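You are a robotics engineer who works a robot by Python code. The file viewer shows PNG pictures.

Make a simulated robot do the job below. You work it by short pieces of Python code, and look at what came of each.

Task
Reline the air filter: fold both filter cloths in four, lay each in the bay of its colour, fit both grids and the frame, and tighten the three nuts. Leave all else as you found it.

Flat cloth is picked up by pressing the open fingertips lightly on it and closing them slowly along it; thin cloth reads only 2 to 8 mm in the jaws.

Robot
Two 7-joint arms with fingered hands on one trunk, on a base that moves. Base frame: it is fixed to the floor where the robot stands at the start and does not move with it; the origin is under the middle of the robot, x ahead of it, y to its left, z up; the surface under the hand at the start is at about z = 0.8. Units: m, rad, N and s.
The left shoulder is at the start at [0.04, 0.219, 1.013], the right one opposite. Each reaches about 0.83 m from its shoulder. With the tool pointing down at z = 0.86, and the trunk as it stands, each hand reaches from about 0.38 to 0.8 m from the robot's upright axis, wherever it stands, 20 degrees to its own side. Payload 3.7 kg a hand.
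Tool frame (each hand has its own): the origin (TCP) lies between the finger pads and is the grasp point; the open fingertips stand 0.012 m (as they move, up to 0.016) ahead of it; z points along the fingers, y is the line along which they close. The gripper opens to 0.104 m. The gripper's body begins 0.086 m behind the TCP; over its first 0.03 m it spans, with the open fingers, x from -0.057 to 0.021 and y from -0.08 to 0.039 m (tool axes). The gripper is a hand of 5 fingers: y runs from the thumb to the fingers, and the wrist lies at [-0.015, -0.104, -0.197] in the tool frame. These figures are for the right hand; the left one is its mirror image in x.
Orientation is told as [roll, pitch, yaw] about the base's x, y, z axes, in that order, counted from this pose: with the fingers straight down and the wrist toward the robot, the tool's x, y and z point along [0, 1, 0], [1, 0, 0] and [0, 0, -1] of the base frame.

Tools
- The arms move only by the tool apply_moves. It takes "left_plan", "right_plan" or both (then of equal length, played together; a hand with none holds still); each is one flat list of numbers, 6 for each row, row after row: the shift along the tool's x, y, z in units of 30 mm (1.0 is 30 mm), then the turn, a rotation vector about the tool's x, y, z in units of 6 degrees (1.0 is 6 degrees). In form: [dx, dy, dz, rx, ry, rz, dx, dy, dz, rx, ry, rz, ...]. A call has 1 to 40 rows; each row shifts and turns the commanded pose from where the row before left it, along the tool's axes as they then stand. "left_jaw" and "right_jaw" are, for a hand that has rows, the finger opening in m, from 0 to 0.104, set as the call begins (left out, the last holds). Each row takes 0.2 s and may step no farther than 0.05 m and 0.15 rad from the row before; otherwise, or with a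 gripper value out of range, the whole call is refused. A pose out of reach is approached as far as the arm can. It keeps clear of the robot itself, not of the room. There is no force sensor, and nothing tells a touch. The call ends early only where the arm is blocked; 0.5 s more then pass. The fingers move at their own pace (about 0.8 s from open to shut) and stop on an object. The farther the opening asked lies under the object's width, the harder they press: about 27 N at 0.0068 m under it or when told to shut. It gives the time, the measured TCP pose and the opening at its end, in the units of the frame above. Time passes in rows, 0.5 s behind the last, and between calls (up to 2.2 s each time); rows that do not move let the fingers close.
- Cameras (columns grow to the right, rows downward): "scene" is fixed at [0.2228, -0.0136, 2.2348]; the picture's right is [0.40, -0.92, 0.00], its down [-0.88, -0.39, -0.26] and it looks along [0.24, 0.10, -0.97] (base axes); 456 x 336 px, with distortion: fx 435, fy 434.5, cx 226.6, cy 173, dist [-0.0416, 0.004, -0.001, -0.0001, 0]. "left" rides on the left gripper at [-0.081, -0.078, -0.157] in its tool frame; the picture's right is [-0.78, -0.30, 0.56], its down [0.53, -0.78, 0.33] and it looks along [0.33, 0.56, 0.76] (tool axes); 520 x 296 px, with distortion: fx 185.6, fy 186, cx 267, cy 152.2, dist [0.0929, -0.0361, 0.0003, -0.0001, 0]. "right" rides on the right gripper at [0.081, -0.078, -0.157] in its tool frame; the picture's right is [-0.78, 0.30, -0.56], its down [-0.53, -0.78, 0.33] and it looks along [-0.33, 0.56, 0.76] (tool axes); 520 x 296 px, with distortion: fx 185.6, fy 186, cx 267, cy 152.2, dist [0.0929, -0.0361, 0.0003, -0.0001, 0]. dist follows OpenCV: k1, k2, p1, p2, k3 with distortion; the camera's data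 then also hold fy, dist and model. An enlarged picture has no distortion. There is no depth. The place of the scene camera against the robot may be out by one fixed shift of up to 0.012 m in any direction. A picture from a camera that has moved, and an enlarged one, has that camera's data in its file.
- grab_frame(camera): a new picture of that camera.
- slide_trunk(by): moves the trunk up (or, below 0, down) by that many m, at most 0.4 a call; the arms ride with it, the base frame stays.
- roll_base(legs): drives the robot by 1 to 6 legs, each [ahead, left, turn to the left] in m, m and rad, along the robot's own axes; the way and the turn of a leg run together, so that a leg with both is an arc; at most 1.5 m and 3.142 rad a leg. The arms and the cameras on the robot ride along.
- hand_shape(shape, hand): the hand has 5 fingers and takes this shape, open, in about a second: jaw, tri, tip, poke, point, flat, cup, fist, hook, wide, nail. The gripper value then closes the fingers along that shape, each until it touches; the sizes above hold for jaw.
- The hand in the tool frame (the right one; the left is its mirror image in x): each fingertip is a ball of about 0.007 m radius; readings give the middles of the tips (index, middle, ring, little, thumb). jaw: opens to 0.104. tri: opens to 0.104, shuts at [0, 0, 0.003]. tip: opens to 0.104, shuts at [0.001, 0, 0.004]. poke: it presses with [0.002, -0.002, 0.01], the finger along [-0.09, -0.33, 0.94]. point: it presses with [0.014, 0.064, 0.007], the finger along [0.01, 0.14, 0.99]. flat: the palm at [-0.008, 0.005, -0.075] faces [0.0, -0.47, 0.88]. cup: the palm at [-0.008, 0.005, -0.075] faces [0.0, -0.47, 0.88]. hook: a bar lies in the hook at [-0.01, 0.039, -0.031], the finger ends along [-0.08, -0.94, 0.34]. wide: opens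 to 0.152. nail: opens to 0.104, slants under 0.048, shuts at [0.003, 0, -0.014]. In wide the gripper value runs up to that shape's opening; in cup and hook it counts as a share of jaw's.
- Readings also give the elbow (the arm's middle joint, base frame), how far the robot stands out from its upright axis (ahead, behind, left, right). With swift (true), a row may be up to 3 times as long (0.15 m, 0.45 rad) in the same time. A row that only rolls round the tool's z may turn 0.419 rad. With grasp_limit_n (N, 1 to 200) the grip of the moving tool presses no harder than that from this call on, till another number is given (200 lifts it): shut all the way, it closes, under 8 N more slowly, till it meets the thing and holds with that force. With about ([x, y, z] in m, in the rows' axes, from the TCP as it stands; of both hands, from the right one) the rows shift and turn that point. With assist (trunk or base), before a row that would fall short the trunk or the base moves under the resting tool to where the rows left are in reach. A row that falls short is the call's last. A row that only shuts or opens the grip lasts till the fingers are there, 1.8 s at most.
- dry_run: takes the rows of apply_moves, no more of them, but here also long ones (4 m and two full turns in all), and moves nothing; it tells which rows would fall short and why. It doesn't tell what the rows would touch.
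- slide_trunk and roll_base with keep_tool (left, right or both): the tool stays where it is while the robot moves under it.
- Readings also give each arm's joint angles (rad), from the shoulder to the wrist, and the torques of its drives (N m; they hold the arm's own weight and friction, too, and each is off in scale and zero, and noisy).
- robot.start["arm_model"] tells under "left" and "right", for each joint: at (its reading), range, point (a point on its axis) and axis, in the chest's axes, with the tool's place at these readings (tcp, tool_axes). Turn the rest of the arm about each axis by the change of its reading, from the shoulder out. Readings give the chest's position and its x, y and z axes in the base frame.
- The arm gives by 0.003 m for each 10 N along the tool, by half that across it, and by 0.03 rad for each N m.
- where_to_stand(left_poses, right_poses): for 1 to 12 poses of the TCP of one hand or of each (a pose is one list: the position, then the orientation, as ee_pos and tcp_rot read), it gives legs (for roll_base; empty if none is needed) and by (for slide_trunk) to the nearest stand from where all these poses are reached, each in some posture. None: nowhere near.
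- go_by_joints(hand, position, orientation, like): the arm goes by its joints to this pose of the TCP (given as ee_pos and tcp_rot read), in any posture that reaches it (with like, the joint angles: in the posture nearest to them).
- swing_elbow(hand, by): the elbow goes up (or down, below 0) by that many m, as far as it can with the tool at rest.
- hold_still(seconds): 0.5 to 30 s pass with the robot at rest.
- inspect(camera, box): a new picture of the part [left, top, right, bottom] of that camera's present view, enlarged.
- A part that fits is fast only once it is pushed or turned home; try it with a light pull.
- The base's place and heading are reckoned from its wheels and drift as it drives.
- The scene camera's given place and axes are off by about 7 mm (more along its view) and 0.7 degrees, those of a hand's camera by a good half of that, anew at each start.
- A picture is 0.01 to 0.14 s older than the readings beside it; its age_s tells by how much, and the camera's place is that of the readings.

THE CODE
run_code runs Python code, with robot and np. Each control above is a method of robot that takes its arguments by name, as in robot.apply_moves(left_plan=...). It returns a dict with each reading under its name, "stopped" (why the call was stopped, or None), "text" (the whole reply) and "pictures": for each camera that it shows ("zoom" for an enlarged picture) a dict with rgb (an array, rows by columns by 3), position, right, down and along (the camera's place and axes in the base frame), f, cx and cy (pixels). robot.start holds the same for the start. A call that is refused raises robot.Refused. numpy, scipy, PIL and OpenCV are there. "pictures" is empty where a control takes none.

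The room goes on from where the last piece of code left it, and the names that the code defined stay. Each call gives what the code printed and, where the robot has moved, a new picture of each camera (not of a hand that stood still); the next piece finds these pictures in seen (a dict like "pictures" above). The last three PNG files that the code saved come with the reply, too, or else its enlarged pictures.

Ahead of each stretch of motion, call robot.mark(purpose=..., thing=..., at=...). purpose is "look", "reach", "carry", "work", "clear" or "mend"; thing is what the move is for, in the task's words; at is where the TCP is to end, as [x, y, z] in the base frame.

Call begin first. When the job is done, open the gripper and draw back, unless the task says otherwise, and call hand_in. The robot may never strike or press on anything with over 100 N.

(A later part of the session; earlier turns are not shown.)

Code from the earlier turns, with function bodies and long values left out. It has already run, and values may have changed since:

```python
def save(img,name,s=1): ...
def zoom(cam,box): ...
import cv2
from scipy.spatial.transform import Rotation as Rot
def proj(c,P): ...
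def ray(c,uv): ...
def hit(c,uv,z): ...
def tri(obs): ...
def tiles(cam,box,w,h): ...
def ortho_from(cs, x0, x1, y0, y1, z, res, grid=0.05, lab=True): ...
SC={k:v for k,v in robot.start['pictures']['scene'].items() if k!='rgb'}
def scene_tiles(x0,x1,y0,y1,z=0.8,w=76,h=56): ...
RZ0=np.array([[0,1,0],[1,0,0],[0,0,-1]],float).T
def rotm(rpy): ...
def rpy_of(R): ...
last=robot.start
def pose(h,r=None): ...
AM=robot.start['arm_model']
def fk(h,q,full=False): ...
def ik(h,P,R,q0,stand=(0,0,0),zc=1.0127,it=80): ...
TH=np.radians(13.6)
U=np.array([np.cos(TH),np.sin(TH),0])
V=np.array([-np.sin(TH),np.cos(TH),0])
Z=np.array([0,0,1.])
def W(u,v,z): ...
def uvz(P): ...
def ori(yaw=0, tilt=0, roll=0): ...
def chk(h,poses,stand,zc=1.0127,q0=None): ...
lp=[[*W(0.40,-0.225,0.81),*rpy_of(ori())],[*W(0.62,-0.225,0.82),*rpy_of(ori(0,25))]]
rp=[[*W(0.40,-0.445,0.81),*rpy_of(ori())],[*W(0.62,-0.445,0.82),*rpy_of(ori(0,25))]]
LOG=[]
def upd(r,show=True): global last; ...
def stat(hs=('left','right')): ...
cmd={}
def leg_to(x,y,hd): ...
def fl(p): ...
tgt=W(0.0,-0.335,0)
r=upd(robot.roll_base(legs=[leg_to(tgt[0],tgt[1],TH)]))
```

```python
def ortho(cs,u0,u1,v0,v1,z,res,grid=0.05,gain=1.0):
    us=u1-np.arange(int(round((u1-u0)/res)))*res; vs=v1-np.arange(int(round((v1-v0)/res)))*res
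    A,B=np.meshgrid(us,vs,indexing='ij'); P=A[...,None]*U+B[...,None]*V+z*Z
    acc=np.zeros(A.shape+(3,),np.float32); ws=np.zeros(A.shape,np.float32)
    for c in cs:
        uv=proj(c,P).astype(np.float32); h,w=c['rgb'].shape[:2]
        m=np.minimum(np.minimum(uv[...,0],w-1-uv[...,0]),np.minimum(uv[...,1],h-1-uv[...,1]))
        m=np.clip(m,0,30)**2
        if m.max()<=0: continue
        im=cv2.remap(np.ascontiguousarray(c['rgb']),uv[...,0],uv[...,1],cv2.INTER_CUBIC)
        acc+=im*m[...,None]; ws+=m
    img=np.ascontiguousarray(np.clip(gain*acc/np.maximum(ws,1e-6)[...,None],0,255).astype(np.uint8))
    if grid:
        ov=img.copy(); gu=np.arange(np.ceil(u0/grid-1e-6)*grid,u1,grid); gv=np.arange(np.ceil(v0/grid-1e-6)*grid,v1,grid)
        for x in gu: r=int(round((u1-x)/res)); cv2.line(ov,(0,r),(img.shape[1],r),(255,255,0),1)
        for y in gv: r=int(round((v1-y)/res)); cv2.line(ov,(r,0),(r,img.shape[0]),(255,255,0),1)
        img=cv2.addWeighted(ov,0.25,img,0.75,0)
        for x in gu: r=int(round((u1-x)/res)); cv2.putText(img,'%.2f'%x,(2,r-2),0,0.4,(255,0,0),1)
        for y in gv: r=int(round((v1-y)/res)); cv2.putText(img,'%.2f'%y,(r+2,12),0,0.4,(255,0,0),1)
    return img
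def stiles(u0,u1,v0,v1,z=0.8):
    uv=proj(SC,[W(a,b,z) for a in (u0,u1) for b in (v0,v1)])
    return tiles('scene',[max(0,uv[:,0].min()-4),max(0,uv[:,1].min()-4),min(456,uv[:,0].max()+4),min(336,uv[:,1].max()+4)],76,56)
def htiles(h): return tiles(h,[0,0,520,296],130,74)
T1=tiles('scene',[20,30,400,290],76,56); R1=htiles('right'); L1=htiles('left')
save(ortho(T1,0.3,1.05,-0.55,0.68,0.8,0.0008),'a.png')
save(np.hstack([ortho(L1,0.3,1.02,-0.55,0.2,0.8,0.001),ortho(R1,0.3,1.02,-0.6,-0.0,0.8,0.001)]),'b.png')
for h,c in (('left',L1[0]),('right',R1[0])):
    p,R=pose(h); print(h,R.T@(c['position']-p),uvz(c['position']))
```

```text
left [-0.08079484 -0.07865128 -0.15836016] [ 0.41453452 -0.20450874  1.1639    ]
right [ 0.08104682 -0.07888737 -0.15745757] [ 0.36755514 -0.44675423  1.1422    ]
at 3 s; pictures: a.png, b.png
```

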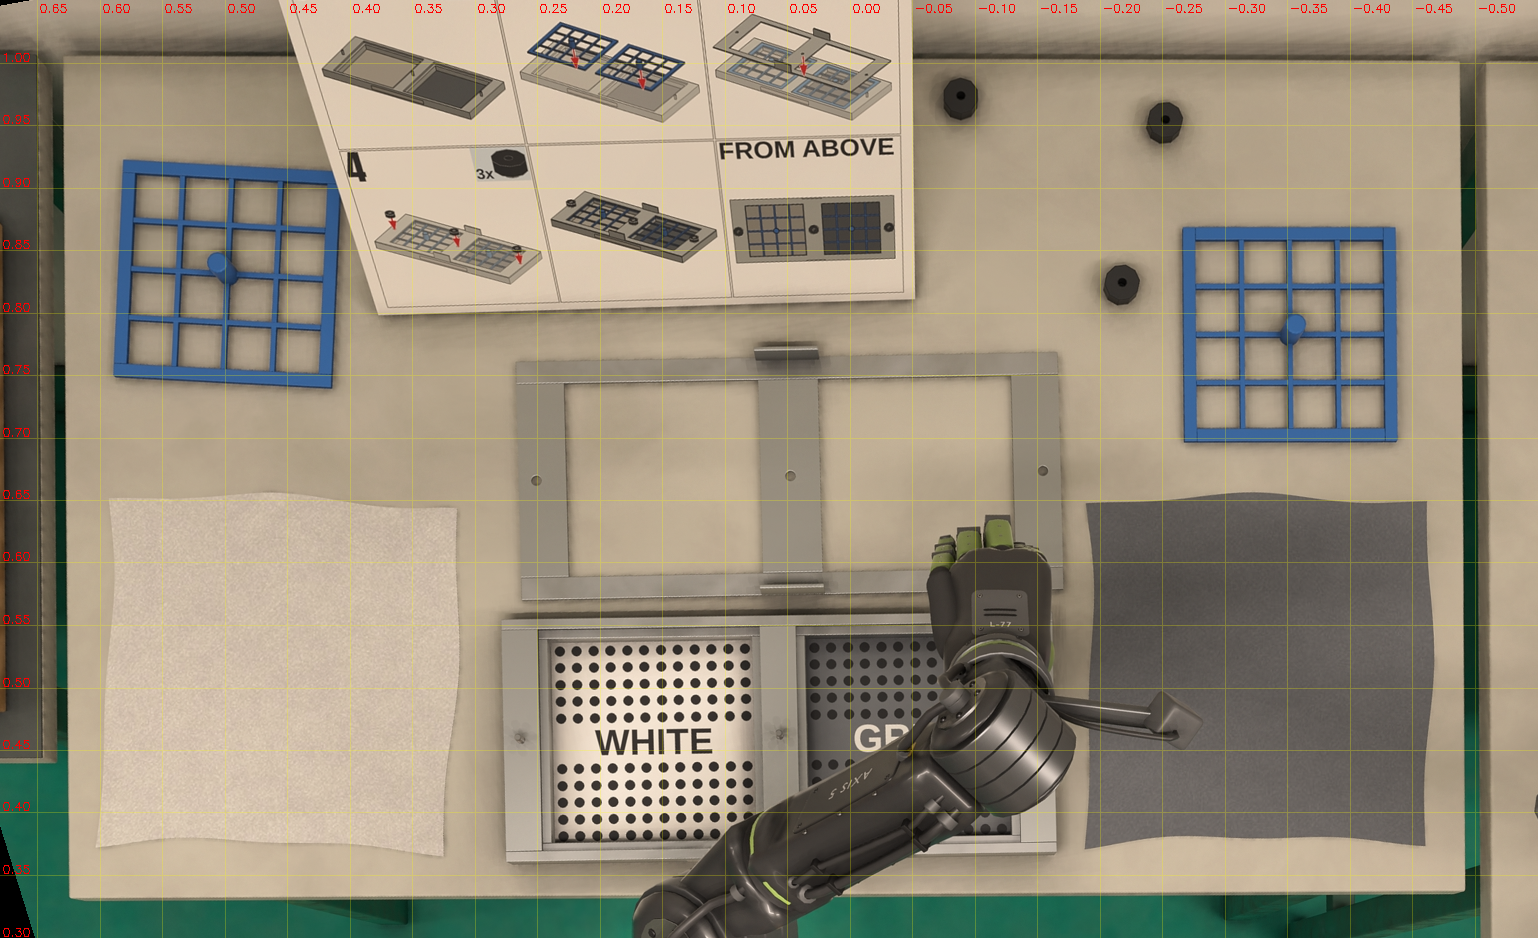

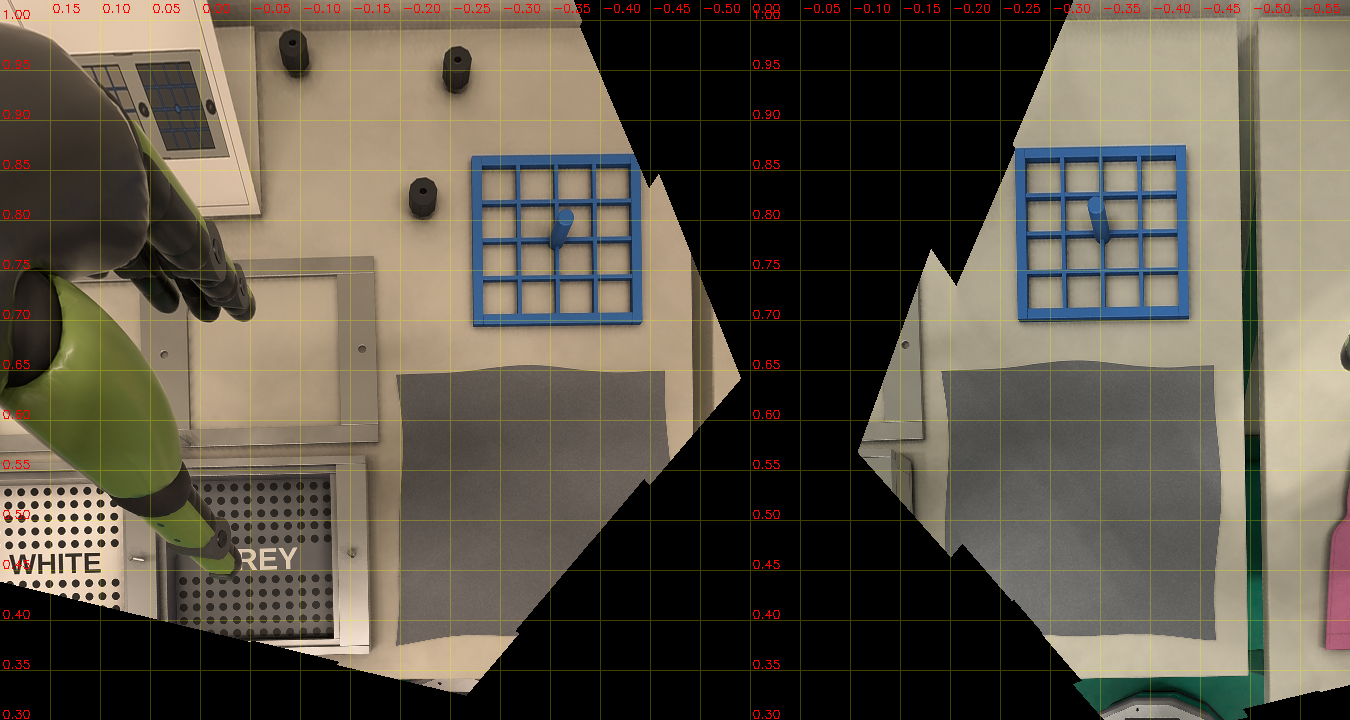

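```python
from scipy.interpolate import CubicSpline, PchipInterpolator
from scipy.spatial.transform import Slerp
def rows_from(p,R,poses):
    out=[]
    for P,RR in poses:
        d=R.T@(P-p)/0.03; w=np.degrees(Rot.from_matrix(R.T@RR).as_rotvec())/6
        out+= [float(a) for a in (*d,*w)]; p,R=P,RR
    return out
def curve(start,wps):
    Ps=np.array([start[0]]+[w[0] for w in wps]); Rs=Rot.from_matrix([start[1]]+[w[1] for w in wps])
    ang=np.array([(Rs[i].inv()*Rs[i+1]).magnitude() for i in range(len(Ps)-1)])
    seg=np.sqrt(np.linalg.norm(np.diff(Ps,axis=0),axis=1)**2+(0.3*ang)**2)+1e-6
    return Ps,Rs,seg
def plan(targets,v=0.035,ease=(True,True),n=None,nmin=1):
    # targets: {hand:[(P,R),...]} same number of waypoints per hand; v = peak step per row
    cs={h:curve(cmd[h],w) for h,w in targets.items()}
    seg=np.max([c[2] for c in cs.values()],axis=0); s=np.r_[0,np.cumsum(seg)]; L=s[-1]
    def prof(n):
        w=np.ones(n)
        for k,f in enumerate((0.4,0.8)):
            if n>2*k+1:
                if ease[0]: w[k]=min(w[k],f)
                if ease[1]: w[n-1-k]=min(w[n-1-k],f*0.8)
        return w
    if n is None:
        n=nmin
        while L/prof(n).sum()*prof(n).max()>v: n+=1
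    ss=np.minimum(np.cumsum(prof(n))/prof(n).sum()*L,L)
    out={}
    for h,(Ps,Rs,_) in cs.items():
        if len(Ps)>2:
            Q=PchipInterpolator(s,np.array([uvz(p) for p in Ps]))(ss); Q=np.array([W(*q) for q in Q])
        else: Q=Ps[0]+(Ps[1]-Ps[0])*(ss/L)[:,None]
        RR=Slerp(s,Rs)(ss).as_matrix()
        out[h]=list(zip(Q,RR))
    return out
def dry(pl):
    kw={h+'_plan':rows_from(*cmd[h],ps) for h,ps in pl.items()}
    r=robot.dry_run(**kw); print(r['text']); return r
def run(pl,jaw=None,show=True,**kw):
    for h,ps in pl.items(): kw[h+'_plan']=rows_from(*cmd[h],ps)
    for h,j in (jaw or {}).items(): kw[h+'_jaw']=j
    r=robot.apply_moves(**kw)
    for h,ps in pl.items(): cmd[h]=ps[-1]
    upd(r,show)
    return r
def fkpose(h,r=None):
    r=r or last
    p,R=fk(h,r[h+'_joint angles']); C=np.array(r['chest axes']).T
    return np.array(r['chest position'])+C@p,C@R
def resync(hs=('left','right'),k=1.0):
    for h in hs:
        p,R=pose(h)
        if h in cmd and k<1:
            p0,R_=cmd[h]; p=p0+k*(p-p0); R=Rot.from_rotvec(k*Rot.from_matrix(R@R_.T).as_rotvec()).as_matrix()@R_
        cmd[h]=(p,R)
resync()
for h in cmd: cmd[h]=(cmd[h][0],rotm([0,0.0015,0.2365]))
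gL=W(0.404,-0.225,0.84); gR=W(0.406,-0.438,0.84)
pl=plan({'left':[(W(0.43,-0.205,0.91),ori(-10)),(gL,ori(-12))],'right':[(W(0.42,-0.46,0.91),ori(10)),(gR,ori(12))]})
print(len(pl['left'])); dry(pl);
```

```text
9
every row is in reach
left fingertips at the last pose, as now bent (base frame): [[0.502, -0.126, 0.838], [0.503, -0.109, 0.837], [0.503, -0.092, 0.841], [0.5, -0.077, 0.86], [0.385, -0.123, 0.839]]
right fingertips at the last pose, as now bent (base frame): [[0.547, -0.3, 0.839], [0.555, -0.315, 0.838], [0.562, -0.33, 0.842], [0.567, -0.345, 0.861], [0.444, -0.356, 0.839]]
at 3 s; pictures: scene
```

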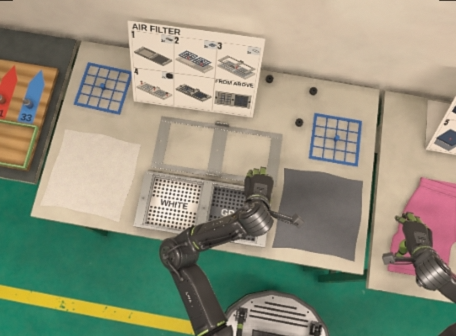

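```python
robot.mark(purpose='reach',thing='grey filter cloth',at=fl(gR))
r=run(pl,jaw={'left':0.036,'right':0.036})
print(r['text'])
for h in cmd: print(h,uvz(fkpose(h)[0]))
```

```text
t 5.5 base [0.0731, -0.3188, 0.237] chest [0.0748, -0.3207, 1.0176]
  left uvz [ 0.4042 -0.2206  0.8411] w 0.0369  err(uvz mm) [0.2 4.4 1.1] rot [-0.1 -0.   0. ]
  right uvz [ 0.4054 -0.4378  0.8408] w 0.036  err(uvz mm) [-0.6  0.2  0.8] rot [ 0.1 -0.1 -0.1]
t: 5.5
left_ee_pos: [0.4447, -0.1194, 0.8411]
left_tcp_rot: [-0.001, 0.0, 0.028]
left_gripper_width: 0.0369
left_shape: jaw
left_fingertips: [[-0.006, 0.0249, 0.0038], [0.011, 0.0251, 0.0037], [0.0274, 0.0258, -0.0003], [0.0432, 0.0278, -0.0116], [-0.0005, -0.0258, 0.0029]]
left_joint angles: [1.237, 0.747, -1.117, 2.334, 0.915, -1.684, 1.176]
left_joint torques: [11.15, 2.03, 5.8, 2.18, -0.52, 0.3, -0.05]
left_elbow: [0.2414, 0.1516, 0.946]
right_ee_pos: [0.497, -0.3302, 0.8408]
right_tcp_rot: [0.001, -0.002, 0.445]
right_gripper_width: 0.036
right_shape: jaw
right_fingertips: [[0.0062, 0.0252, 0.004], [-0.0116, 0.0251, 0.0044], [-0.0274, 0.0258, 0.0002], [-0.0434, 0.0282, -0.012], [-0.0002, -0.026, 0.0034]]
right_joint angles: [1.309, 0.764, -1.194, 2.323, -2.203, 1.634, -1.937]
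right_joint torques: [12.71, 0.44, 6.1, 0.87, -0.59, -0.25, 0.03]
right_elbow: [0.4397, -0.6723, 0.9634]
left joints allow a turn about the tool's z of: [4.014, -1.745]
right joints allow a turn about the tool's z of: [5.411, -0.698]
trunk travel left (down, up): [-0.25, 0.221]
robot x, y, heading: [0.0731, -0.3188, 0.237]
stands out: [0.474, 0.417, 0.494, 0.497]
chest position: [0.0748, -0.3207, 1.0176]
chest axes: [[0.9723, 0.2336, -0.0013], [-0.2336, 0.9723, 0.0], [0.0012, 0.0003, 1.0]]
left [ 0.40173076 -0.22122953  0.84275151]
right [ 0.40414832 -0.43754164  0.84337102]
at 6 s; pictures: scene, right, left
```

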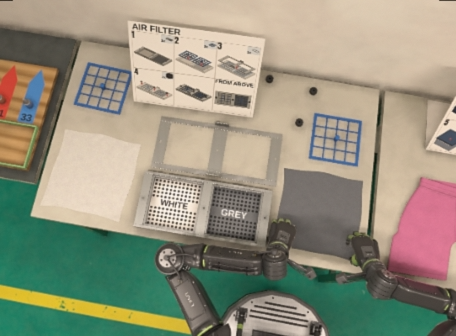

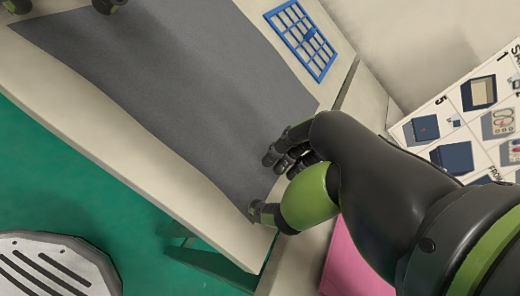

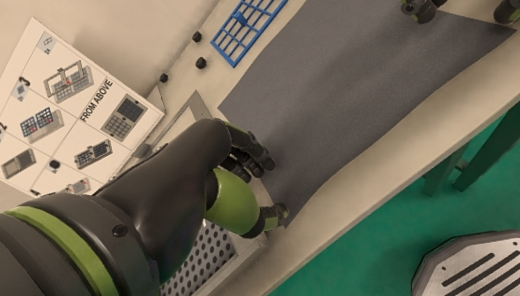

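```python
R2=htiles('right'); L2=htiles('left')
save(np.vstack([np.hstack([ortho(c,0.32,0.72,-0.52,-0.12,0.8,0.0007,0.02) for c in cs]) for cs in ((L1,R1),(L2,R2))]),'a.png')
for h,c in (('left',L2[0]),('right',R2[0])):
    p,R=pose(h); print(h,R.T@(c['position']-p),uvz(c['position']))
```

```text
left [-0.08354192 -0.07676452 -0.15831654] [ 0.31173654 -0.28622793  0.9995    ]
right [ 0.08026835 -0.07869791 -0.15587752] [ 0.31159316 -0.37570301  0.9966    ]
at 6 s; pictures: a.png
```

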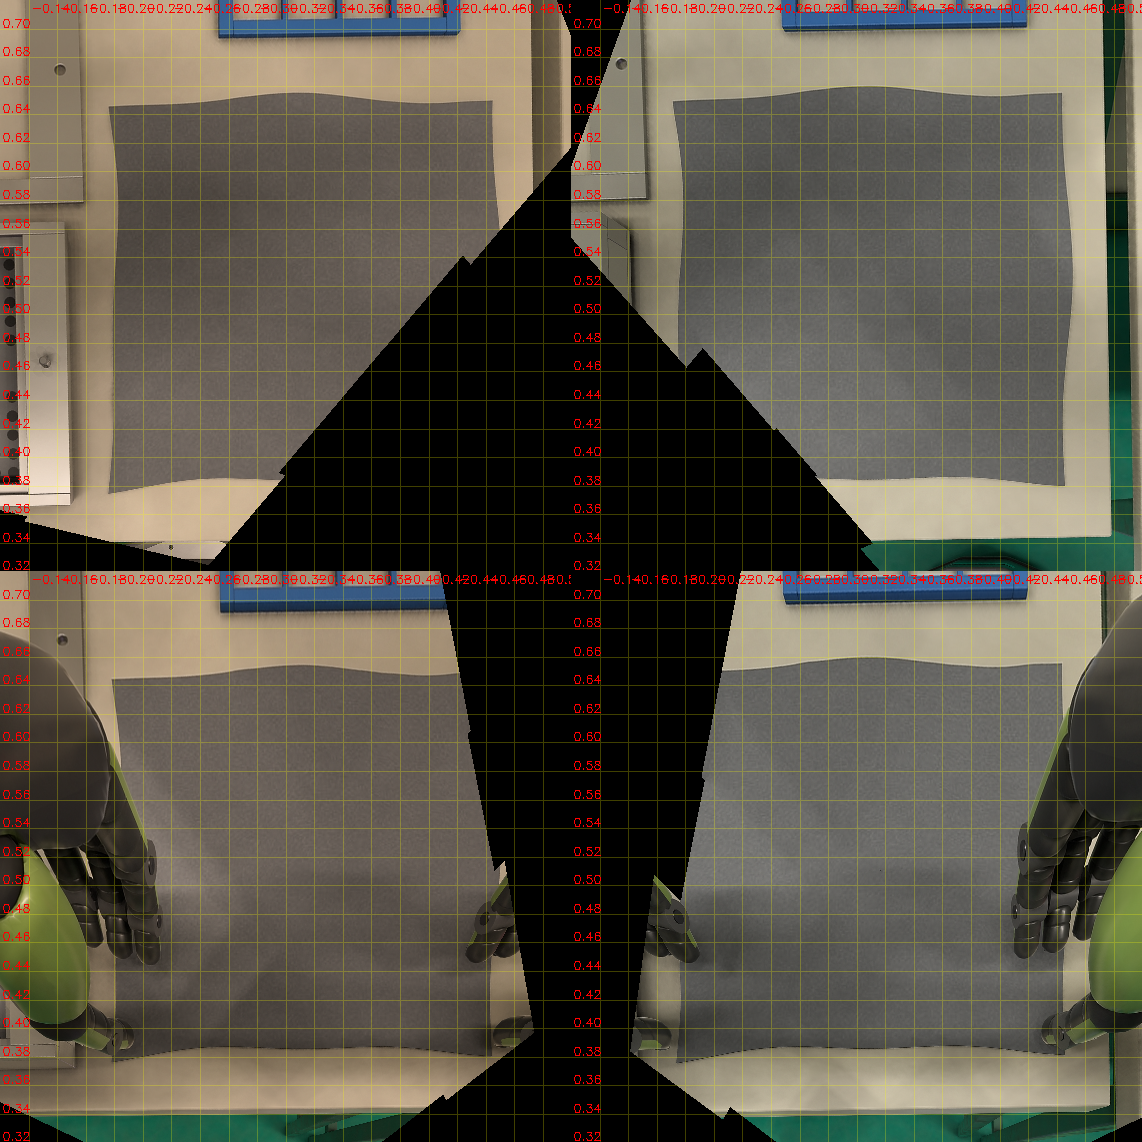

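```python
resync(k=0.7)
gL=W(0.411,-0.223,0.8095); gR=W(0.413,-0.438,0.8095)
robot.mark(purpose='reach',thing='grey filter cloth',at=fl(gR))
pl=plan({'left':[(gL+0.012*Z,ori(-12)),(gL,ori(-12))],'right':[(gR+0.012*Z,ori(12)),(gR,ori(12))]},v=0.012)
r=run(pl)
def det(hs=('left','right')):
    for h in hs:
        print(h,'fk',uvz(fkpose(h)[0]).round(4),'tq',last[h+'_joint torques'],'tips',last[h+'_fingertips'])
det()
def handzoom(name='a.png',hs=('left','right'),s=1.4):
    ims=[zoom(h,[170,100,370,250] if h=='left' else [170,100,370,250])['rgb'] for h in hs]
    save(np.hstack(ims),name,s)
handzoom()
```

```text
t 6.9 base [0.0731, -0.3188, 0.237] chest [0.0739, -0.3224, 1.0176]
  left uvz [ 0.4098 -0.2238  0.8116] w 0.0374  err(uvz mm) [-1.2 -0.8  2.1] rot [ 0.  -0.3 -0.1]
  right uvz [ 0.4126 -0.4384  0.8126] w 0.0369  err(uvz mm) [-0.4 -0.4  3.1] rot [ 0.2 -0.1  0. ]
left fk [ 0.408  -0.2236  0.8139] tq [9.08, 2.73, 3.64, 1.68, -0.16, 0.06, -0.15] tips [[-0.006, 0.0249, 0.0038], [0.011, 0.0251, 0.0037], [0.0274, 0.0258, -0.0003], [0.0432, 0.0278, -0.0116], [-0.0005, -0.0258, 0.0029]]
right fk [ 0.4116 -0.439   0.8136] tq [10.96, 0.83, 4.87, 0.85, -0.3, -0.12, -0.07] tips [[0.0062, 0.0252, 0.004], [-0.0116, 0.0251, 0.0044], [-0.0274, 0.0258, 0.0002], [-0.0434, 0.0282, -0.012], [-0.0002, -0.026, 0.0034]]
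at 7 s; pictures: scene, right, left, a.png
```

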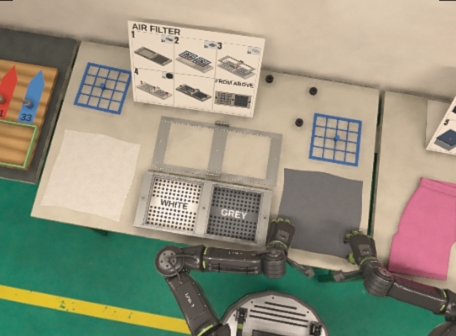

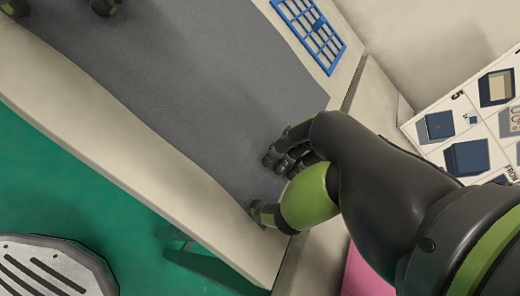

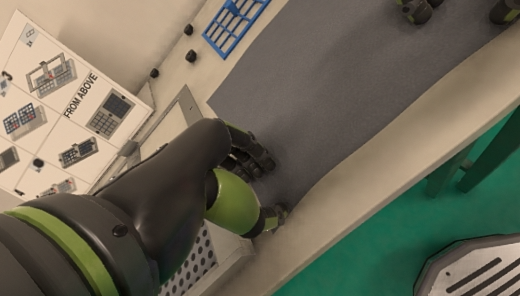

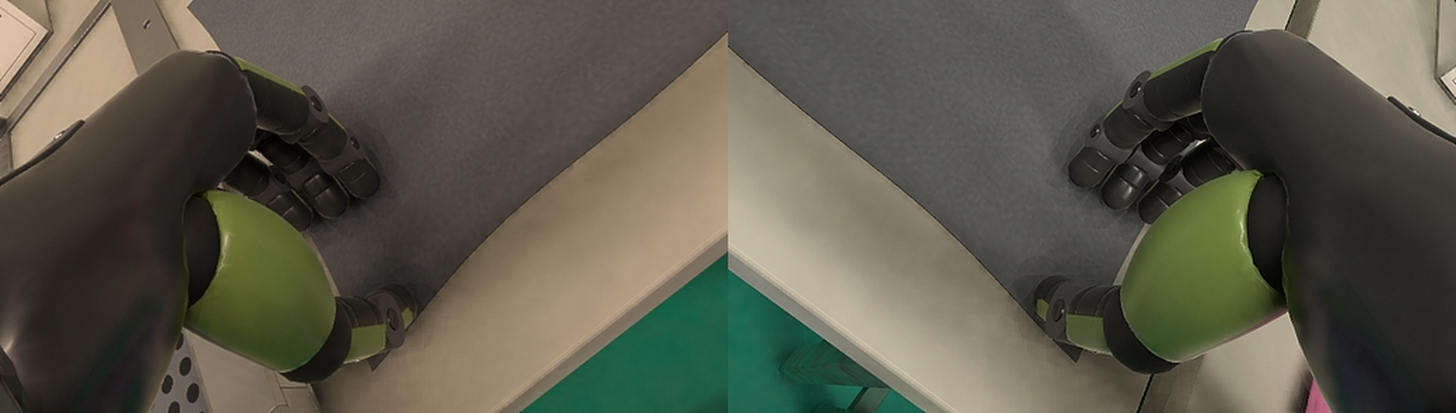

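```python
def hold(hs,n=1): return {h:[cmd[h]]*n for h in hs}
robot.mark(purpose='work',thing='grey filter cloth',at=fl(gR))
r=run(hold(('left','right'),1),jaw={'left':0,'right':0},grasp_limit_n=7)
det(); handzoom()
```

```text
t 7.6 base [0.0731, -0.3188, 0.237] chest [0.0739, -0.3224, 1.0176]
  left uvz [ 0.4097 -0.2238  0.8118] w 0.0266  err(uvz mm) [-1.3 -0.8  2.3] rot [-0.1 -0.2  0. ]
  right uvz [ 0.4123 -0.4381  0.8128] w 0.0244  err(uvz mm) [-0.7 -0.1  3.3] rot [ 0.2 -0.1  0. ]
left fk [ 0.4076 -0.2236  0.8137] tq [9.06, 3.16, 4.59, 1.96, -0.1, 0.01, -0.13] tips [[-0.0056, 0.0188, 0.0037], [0.0118, 0.0181, 0.0042], [0.0266, 0.0174, 0.0001], [0.0428, 0.0192, -0.0117], [0.0001, -0.0204, 0.0032]]
right fk [ 0.4118 -0.4389  0.8145] tq [10.97, 0.64, 4.73, 0.82, -0.45, -0.01, -0.02] tips [[0.0057, 0.0193, 0.0048], [-0.0111, 0.0178, 0.0038], [-0.0266, 0.0182, 0.0], [-0.0432, 0.0191, -0.0127], [0.0003, -0.0199, 0.0024]]
at 8 s; pictures: scene, right, left, a.png
```

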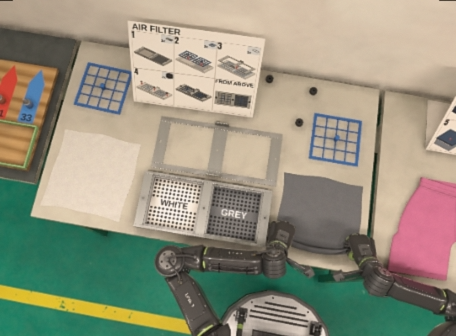

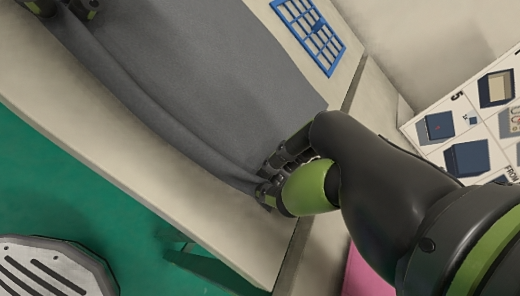

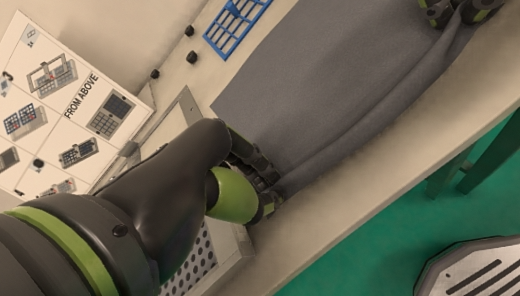

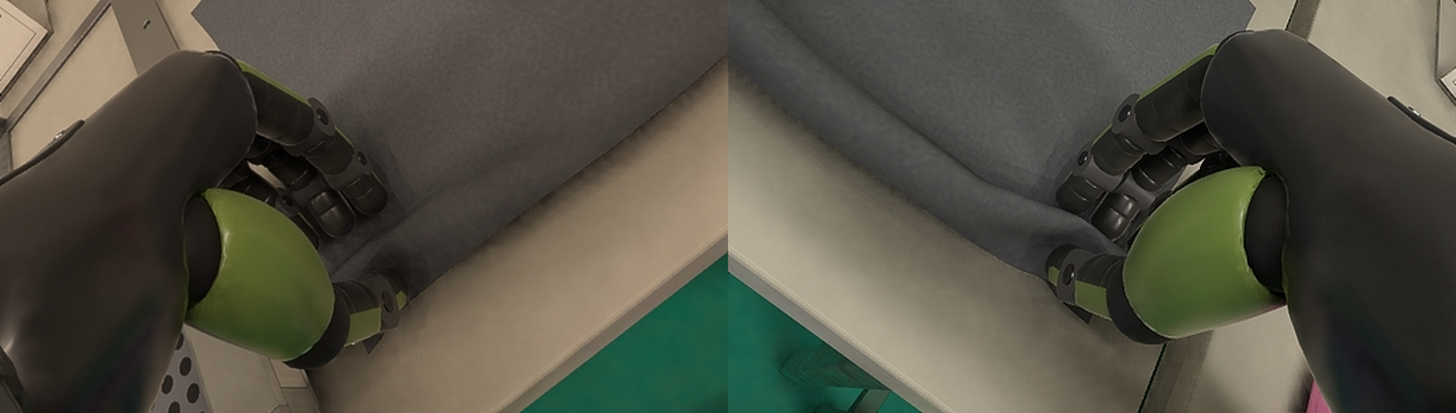

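```python
r=robot.grab_frame(camera='left'); print(r['text']); print(r.keys())
R3=htiles('right'); L3=htiles('left'); S3=stiles(0.33,0.7,-0.5,-0.15)
handzoom()
save(np.hstack([ortho(c,0.32,0.72,-0.52,-0.12,0.8,0.0008,0.05) for c in (L3,R3,S3)]),'b.png')
```

```text
taken
dict_keys(['stopped', 'text', 'taken', 'pictures'])
at 11 s; pictures: a.png, b.png
```

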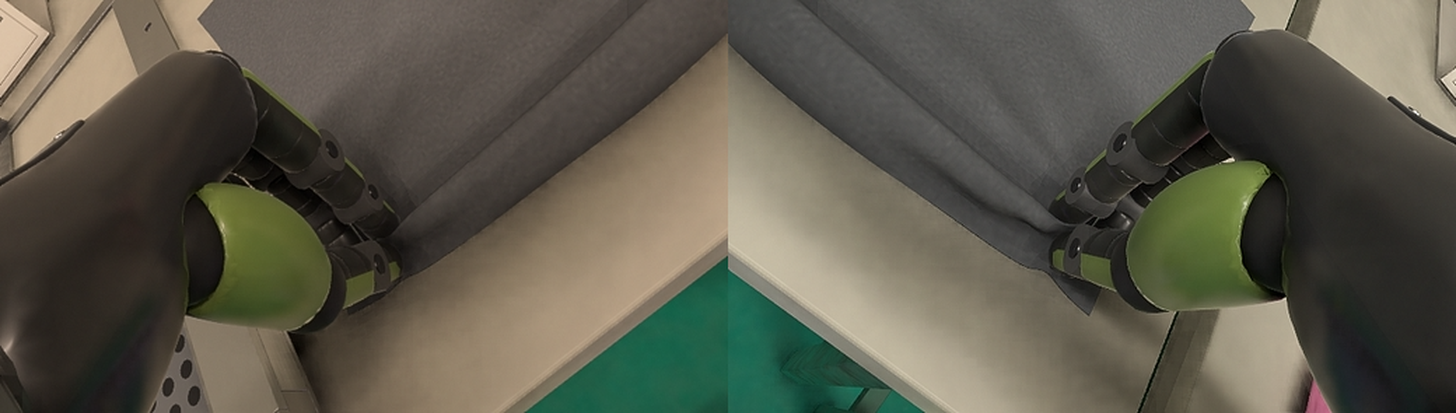

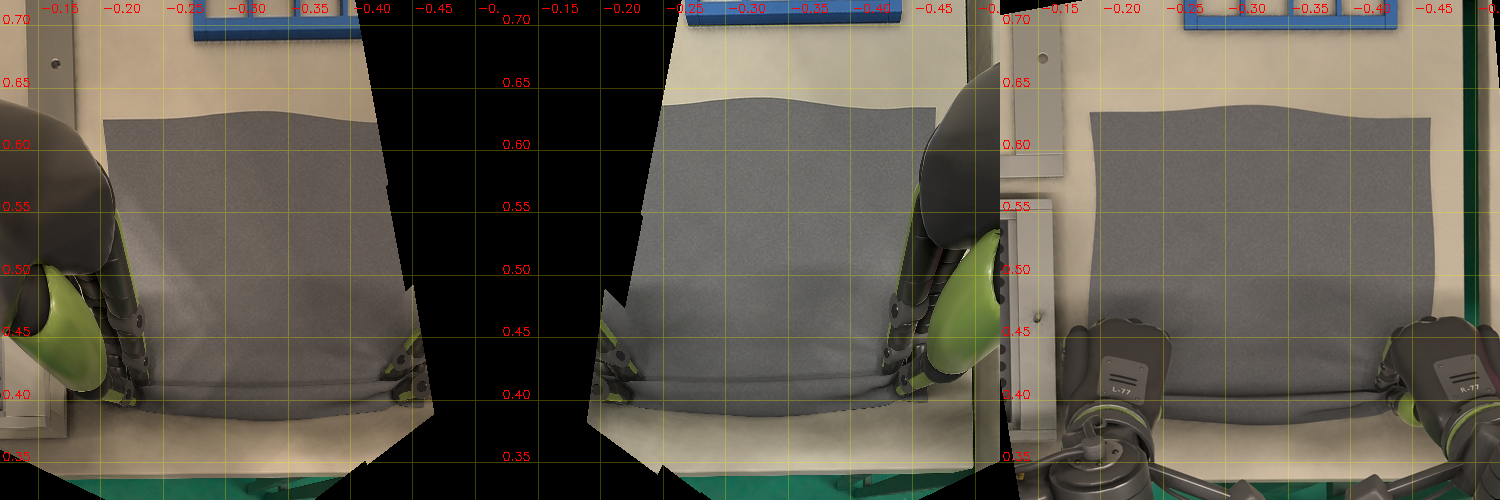

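```python
vL,vR=-0.223,-0.439
def both(u,z,tilt=0,yaw=12,dv=0,du=0): return (W(u+du,vL+dv,z),ori2(-yaw,tilt)),(W(u-du,vR-dv,z),ori2(yaw,tilt))
def ori2(yaw,tilt):
    # yaw about the vertical first, then tilt about the table's v axis
    return Rot.from_rotvec(V*np.radians(tilt)).as_matrix()@ori(yaw)
w=[both(0.425,0.84,0),both(0.46,0.878,6),both(0.497,0.892,14)]
pl=plan({'left':[a for a,b in w],'right':[b for a,b in w]},v=0.02)
robot.mark(purpose='work',thing='grey filter cloth',at=fl(w[-1][1][0]))
r=run(pl,jaw={'left':0,'right':0},grasp_limit_n=15)
det(); handzoom()
save(np.hstack([zoom('left',[260,0,520,230])['rgb'],zoom('right',[10,0,270,230])['rgb']]),'b.png',1.8)
```

```text
t 13.8 base [0.0731, -0.3188, 0.237] chest [0.0763, -0.3215, 1.0164]
  left uvz [ 0.4954 -0.2254  0.8926] w 0.0  err(uvz mm) [-1.6 -2.4  0.6] rot [-0.  -0.1 -0.2]
  right uvz [ 0.497  -0.4377  0.8941] w 0.0  err(uvz mm) [0.  1.3 2.1] rot [0.  0.  0.2]
left fk [ 0.4952 -0.2255  0.8924] tq [14.1, 3.49, 6.12, 1.77, -0.44, -0.24, -0.22] tips [[-0.0045, 0.0042, 0.0041], [0.0112, 0.0015, 0.0046], [0.0272, -0.0001, 0.0009], [0.0431, 0.0003, -0.0121], [0.0008, -0.0086, 0.004]]
right fk [ 0.4951 -0.4381  0.8954] tq [15.97, 1.31, 6.33, 0.68, -0.77, 0.18, -0.09] tips [[0.0014, 0.0084, 0.005], [-0.0116, 0.0028, 0.0038], [-0.0284, 0.0007, 0.0013], [-0.0429, 0.0007, -0.0117], [0.0, -0.005, 0.004]]
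at 14 s; pictures: scene, right, left, a.png, b.png
```

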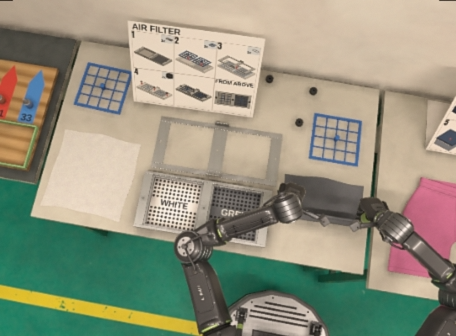

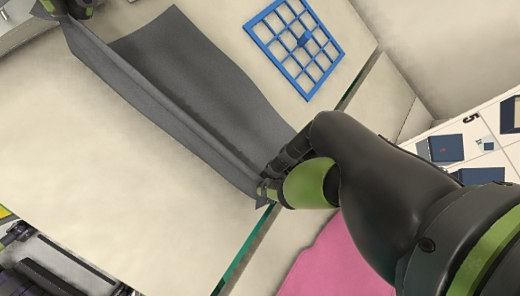

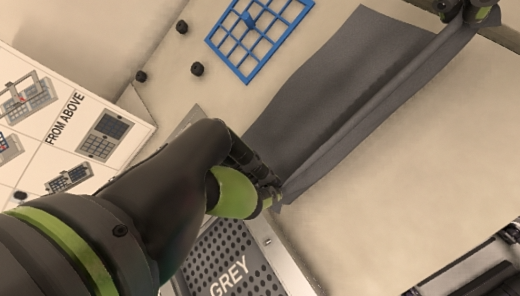

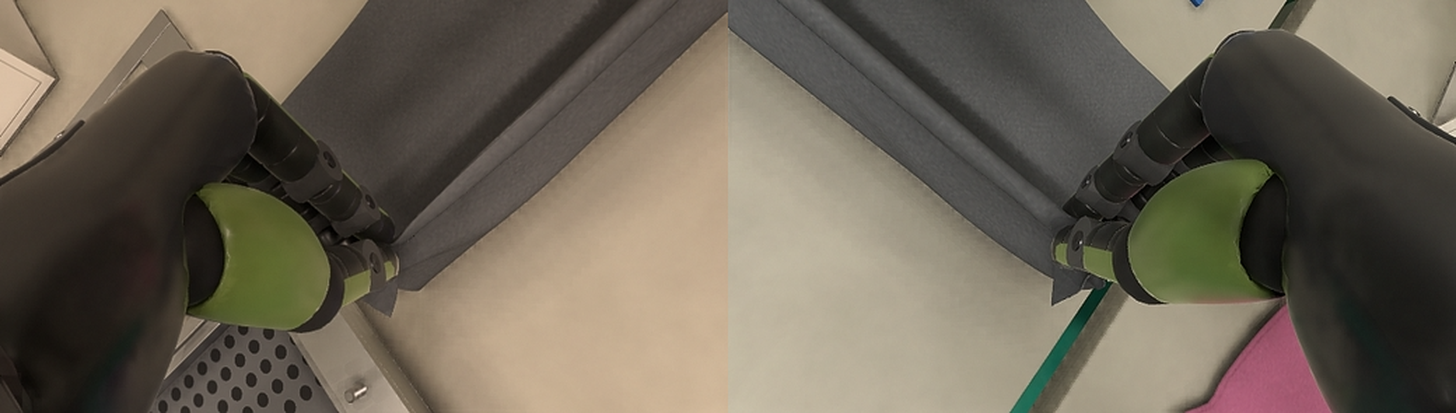

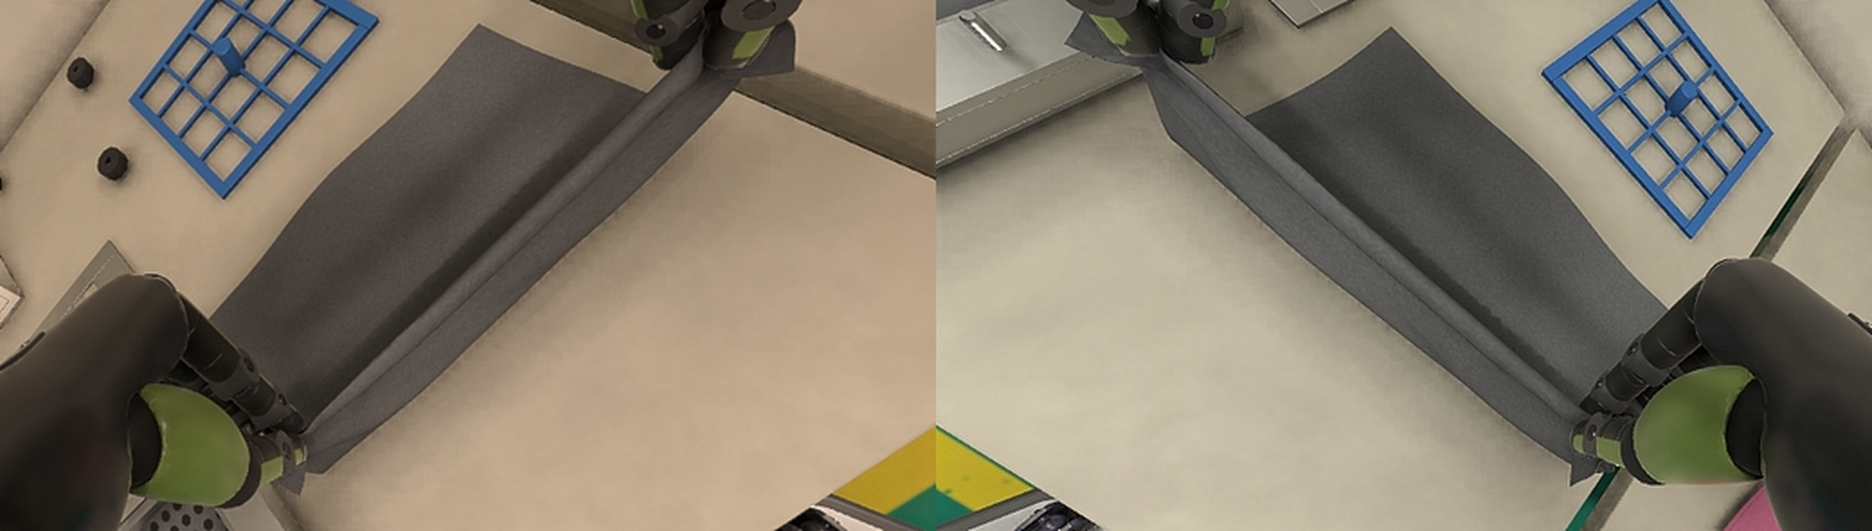

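```python
w=[both(0.535,0.868,14),both(0.562,0.835,10),both(0.571,0.818,5)]
pl=plan({'left':[a for a,b in w],'right':[b for a,b in w]},v=0.02)
robot.mark(purpose='work',thing='grey filter cloth',at=fl(w[-1][1][0]))
r=run(pl)
def cross(name='b.png'):
    save(np.hstack([zoom('left',[260,0,520,230])['rgb'],zoom('right',[10,0,270,230])['rgb']]),name,1.8)
cross()
R3=htiles('right'); L3=htiles('left')
save(np.hstack([ortho(c,0.42,0.72,-0.52,-0.14,0.8,0.0005,0.05,1.4) for c in (L3,R3)]),'a.png')
```

```text
t 16.2 base [0.0731, -0.3188, 0.237] chest [0.0763, -0.3221, 1.0189]
  left uvz [ 0.5707 -0.2236  0.8192] w 0.0  err(uvz mm) [-0.3 -0.6  1.2] rot [-0.1  0.1 -0.3]
  right uvz [ 0.5698 -0.4379  0.8206] w 0.0  err(uvz mm) [-1.2  1.1  2.6] rot [ 0.2  0.2 -0.1]
at 16 s; pictures: scene, right, left, b.png, a.png
```

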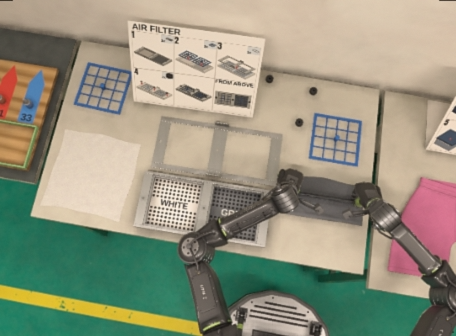

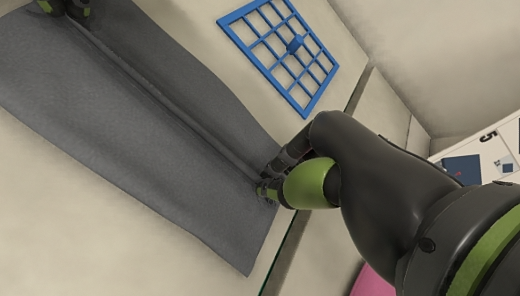

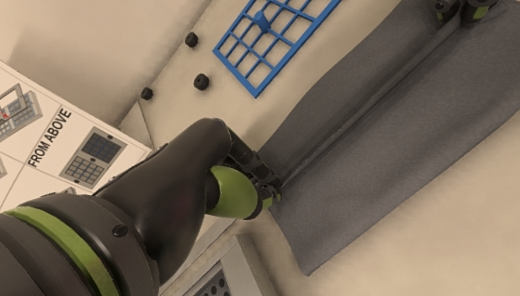

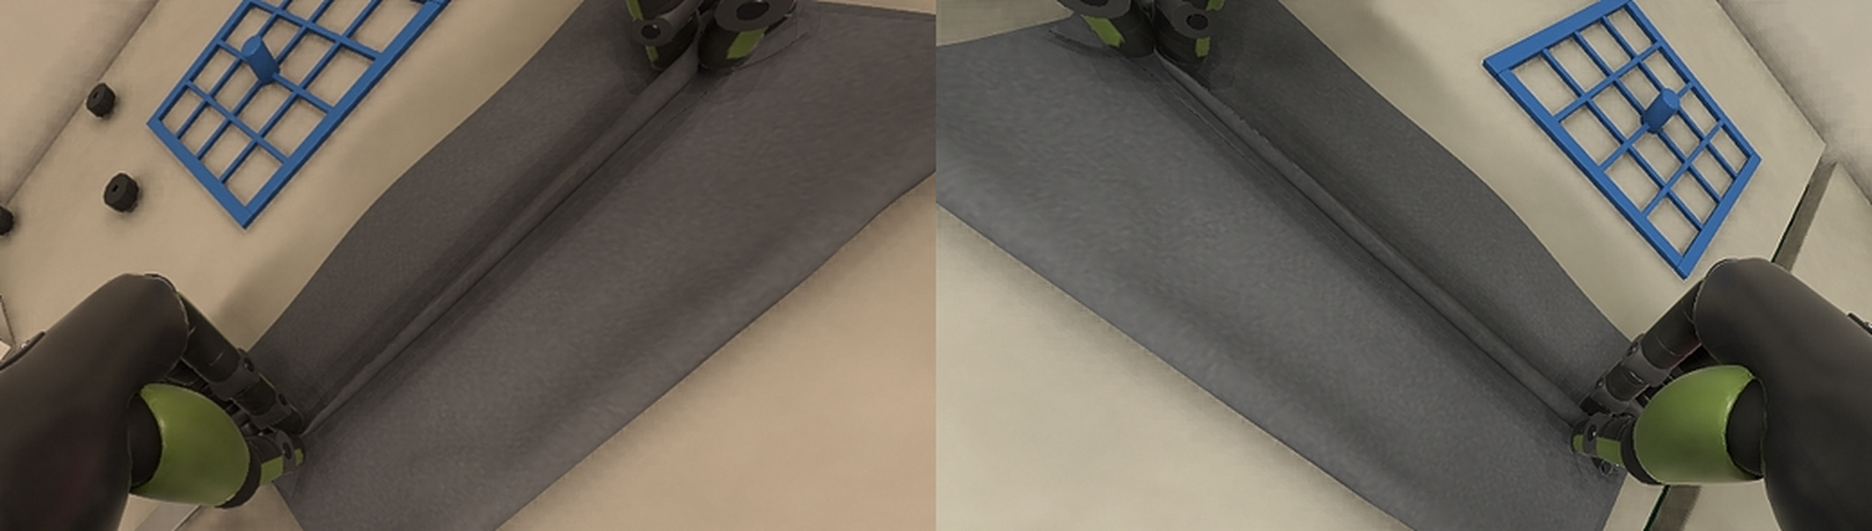

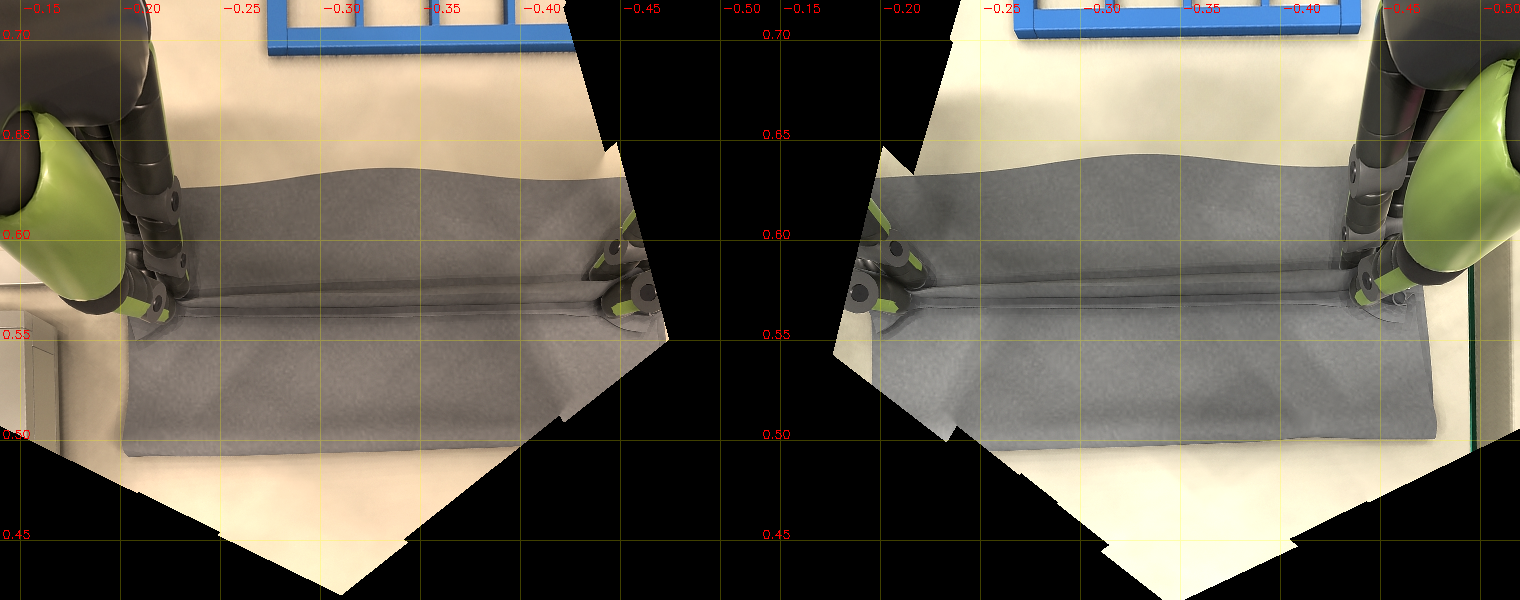

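```python
resync(k=0.5)
w=[both(0.597,0.820,-5)]
pl=plan({'left':[a for a,b in w],'right':[b for a,b in w]},n=2,ease=(False,False))
robot.mark(purpose='work',thing='grey filter cloth',at=fl(w[-1][1][0]))
r=run(pl,jaw={'left':0.05,'right':0.05},grasp_limit_n=200)
cross()
R3=htiles('right'); L3=htiles('left')
save(np.hstack([ortho(c,0.42,0.72,-0.52,-0.14,0.8,0.0005,0.05,1.4) for c in (L3,R3)]),'a.png')
```

```text
t 17.0 base [0.0731, -0.3188, 0.237] chest [0.0763, -0.3222, 1.0189]
  left uvz [ 0.5961 -0.2233  0.8193] w 0.0421  err(uvz mm) [-0.9 -0.3 -0.7] rot [0.2 0.  0.1]
  right uvz [ 0.5955 -0.4405  0.8202] w 0.0427  err(uvz mm) [-1.5 -1.5  0.2] rot [-0.2 -0.  -0.1]
at 17 s; pictures: scene, right, left, b.png, a.png
```

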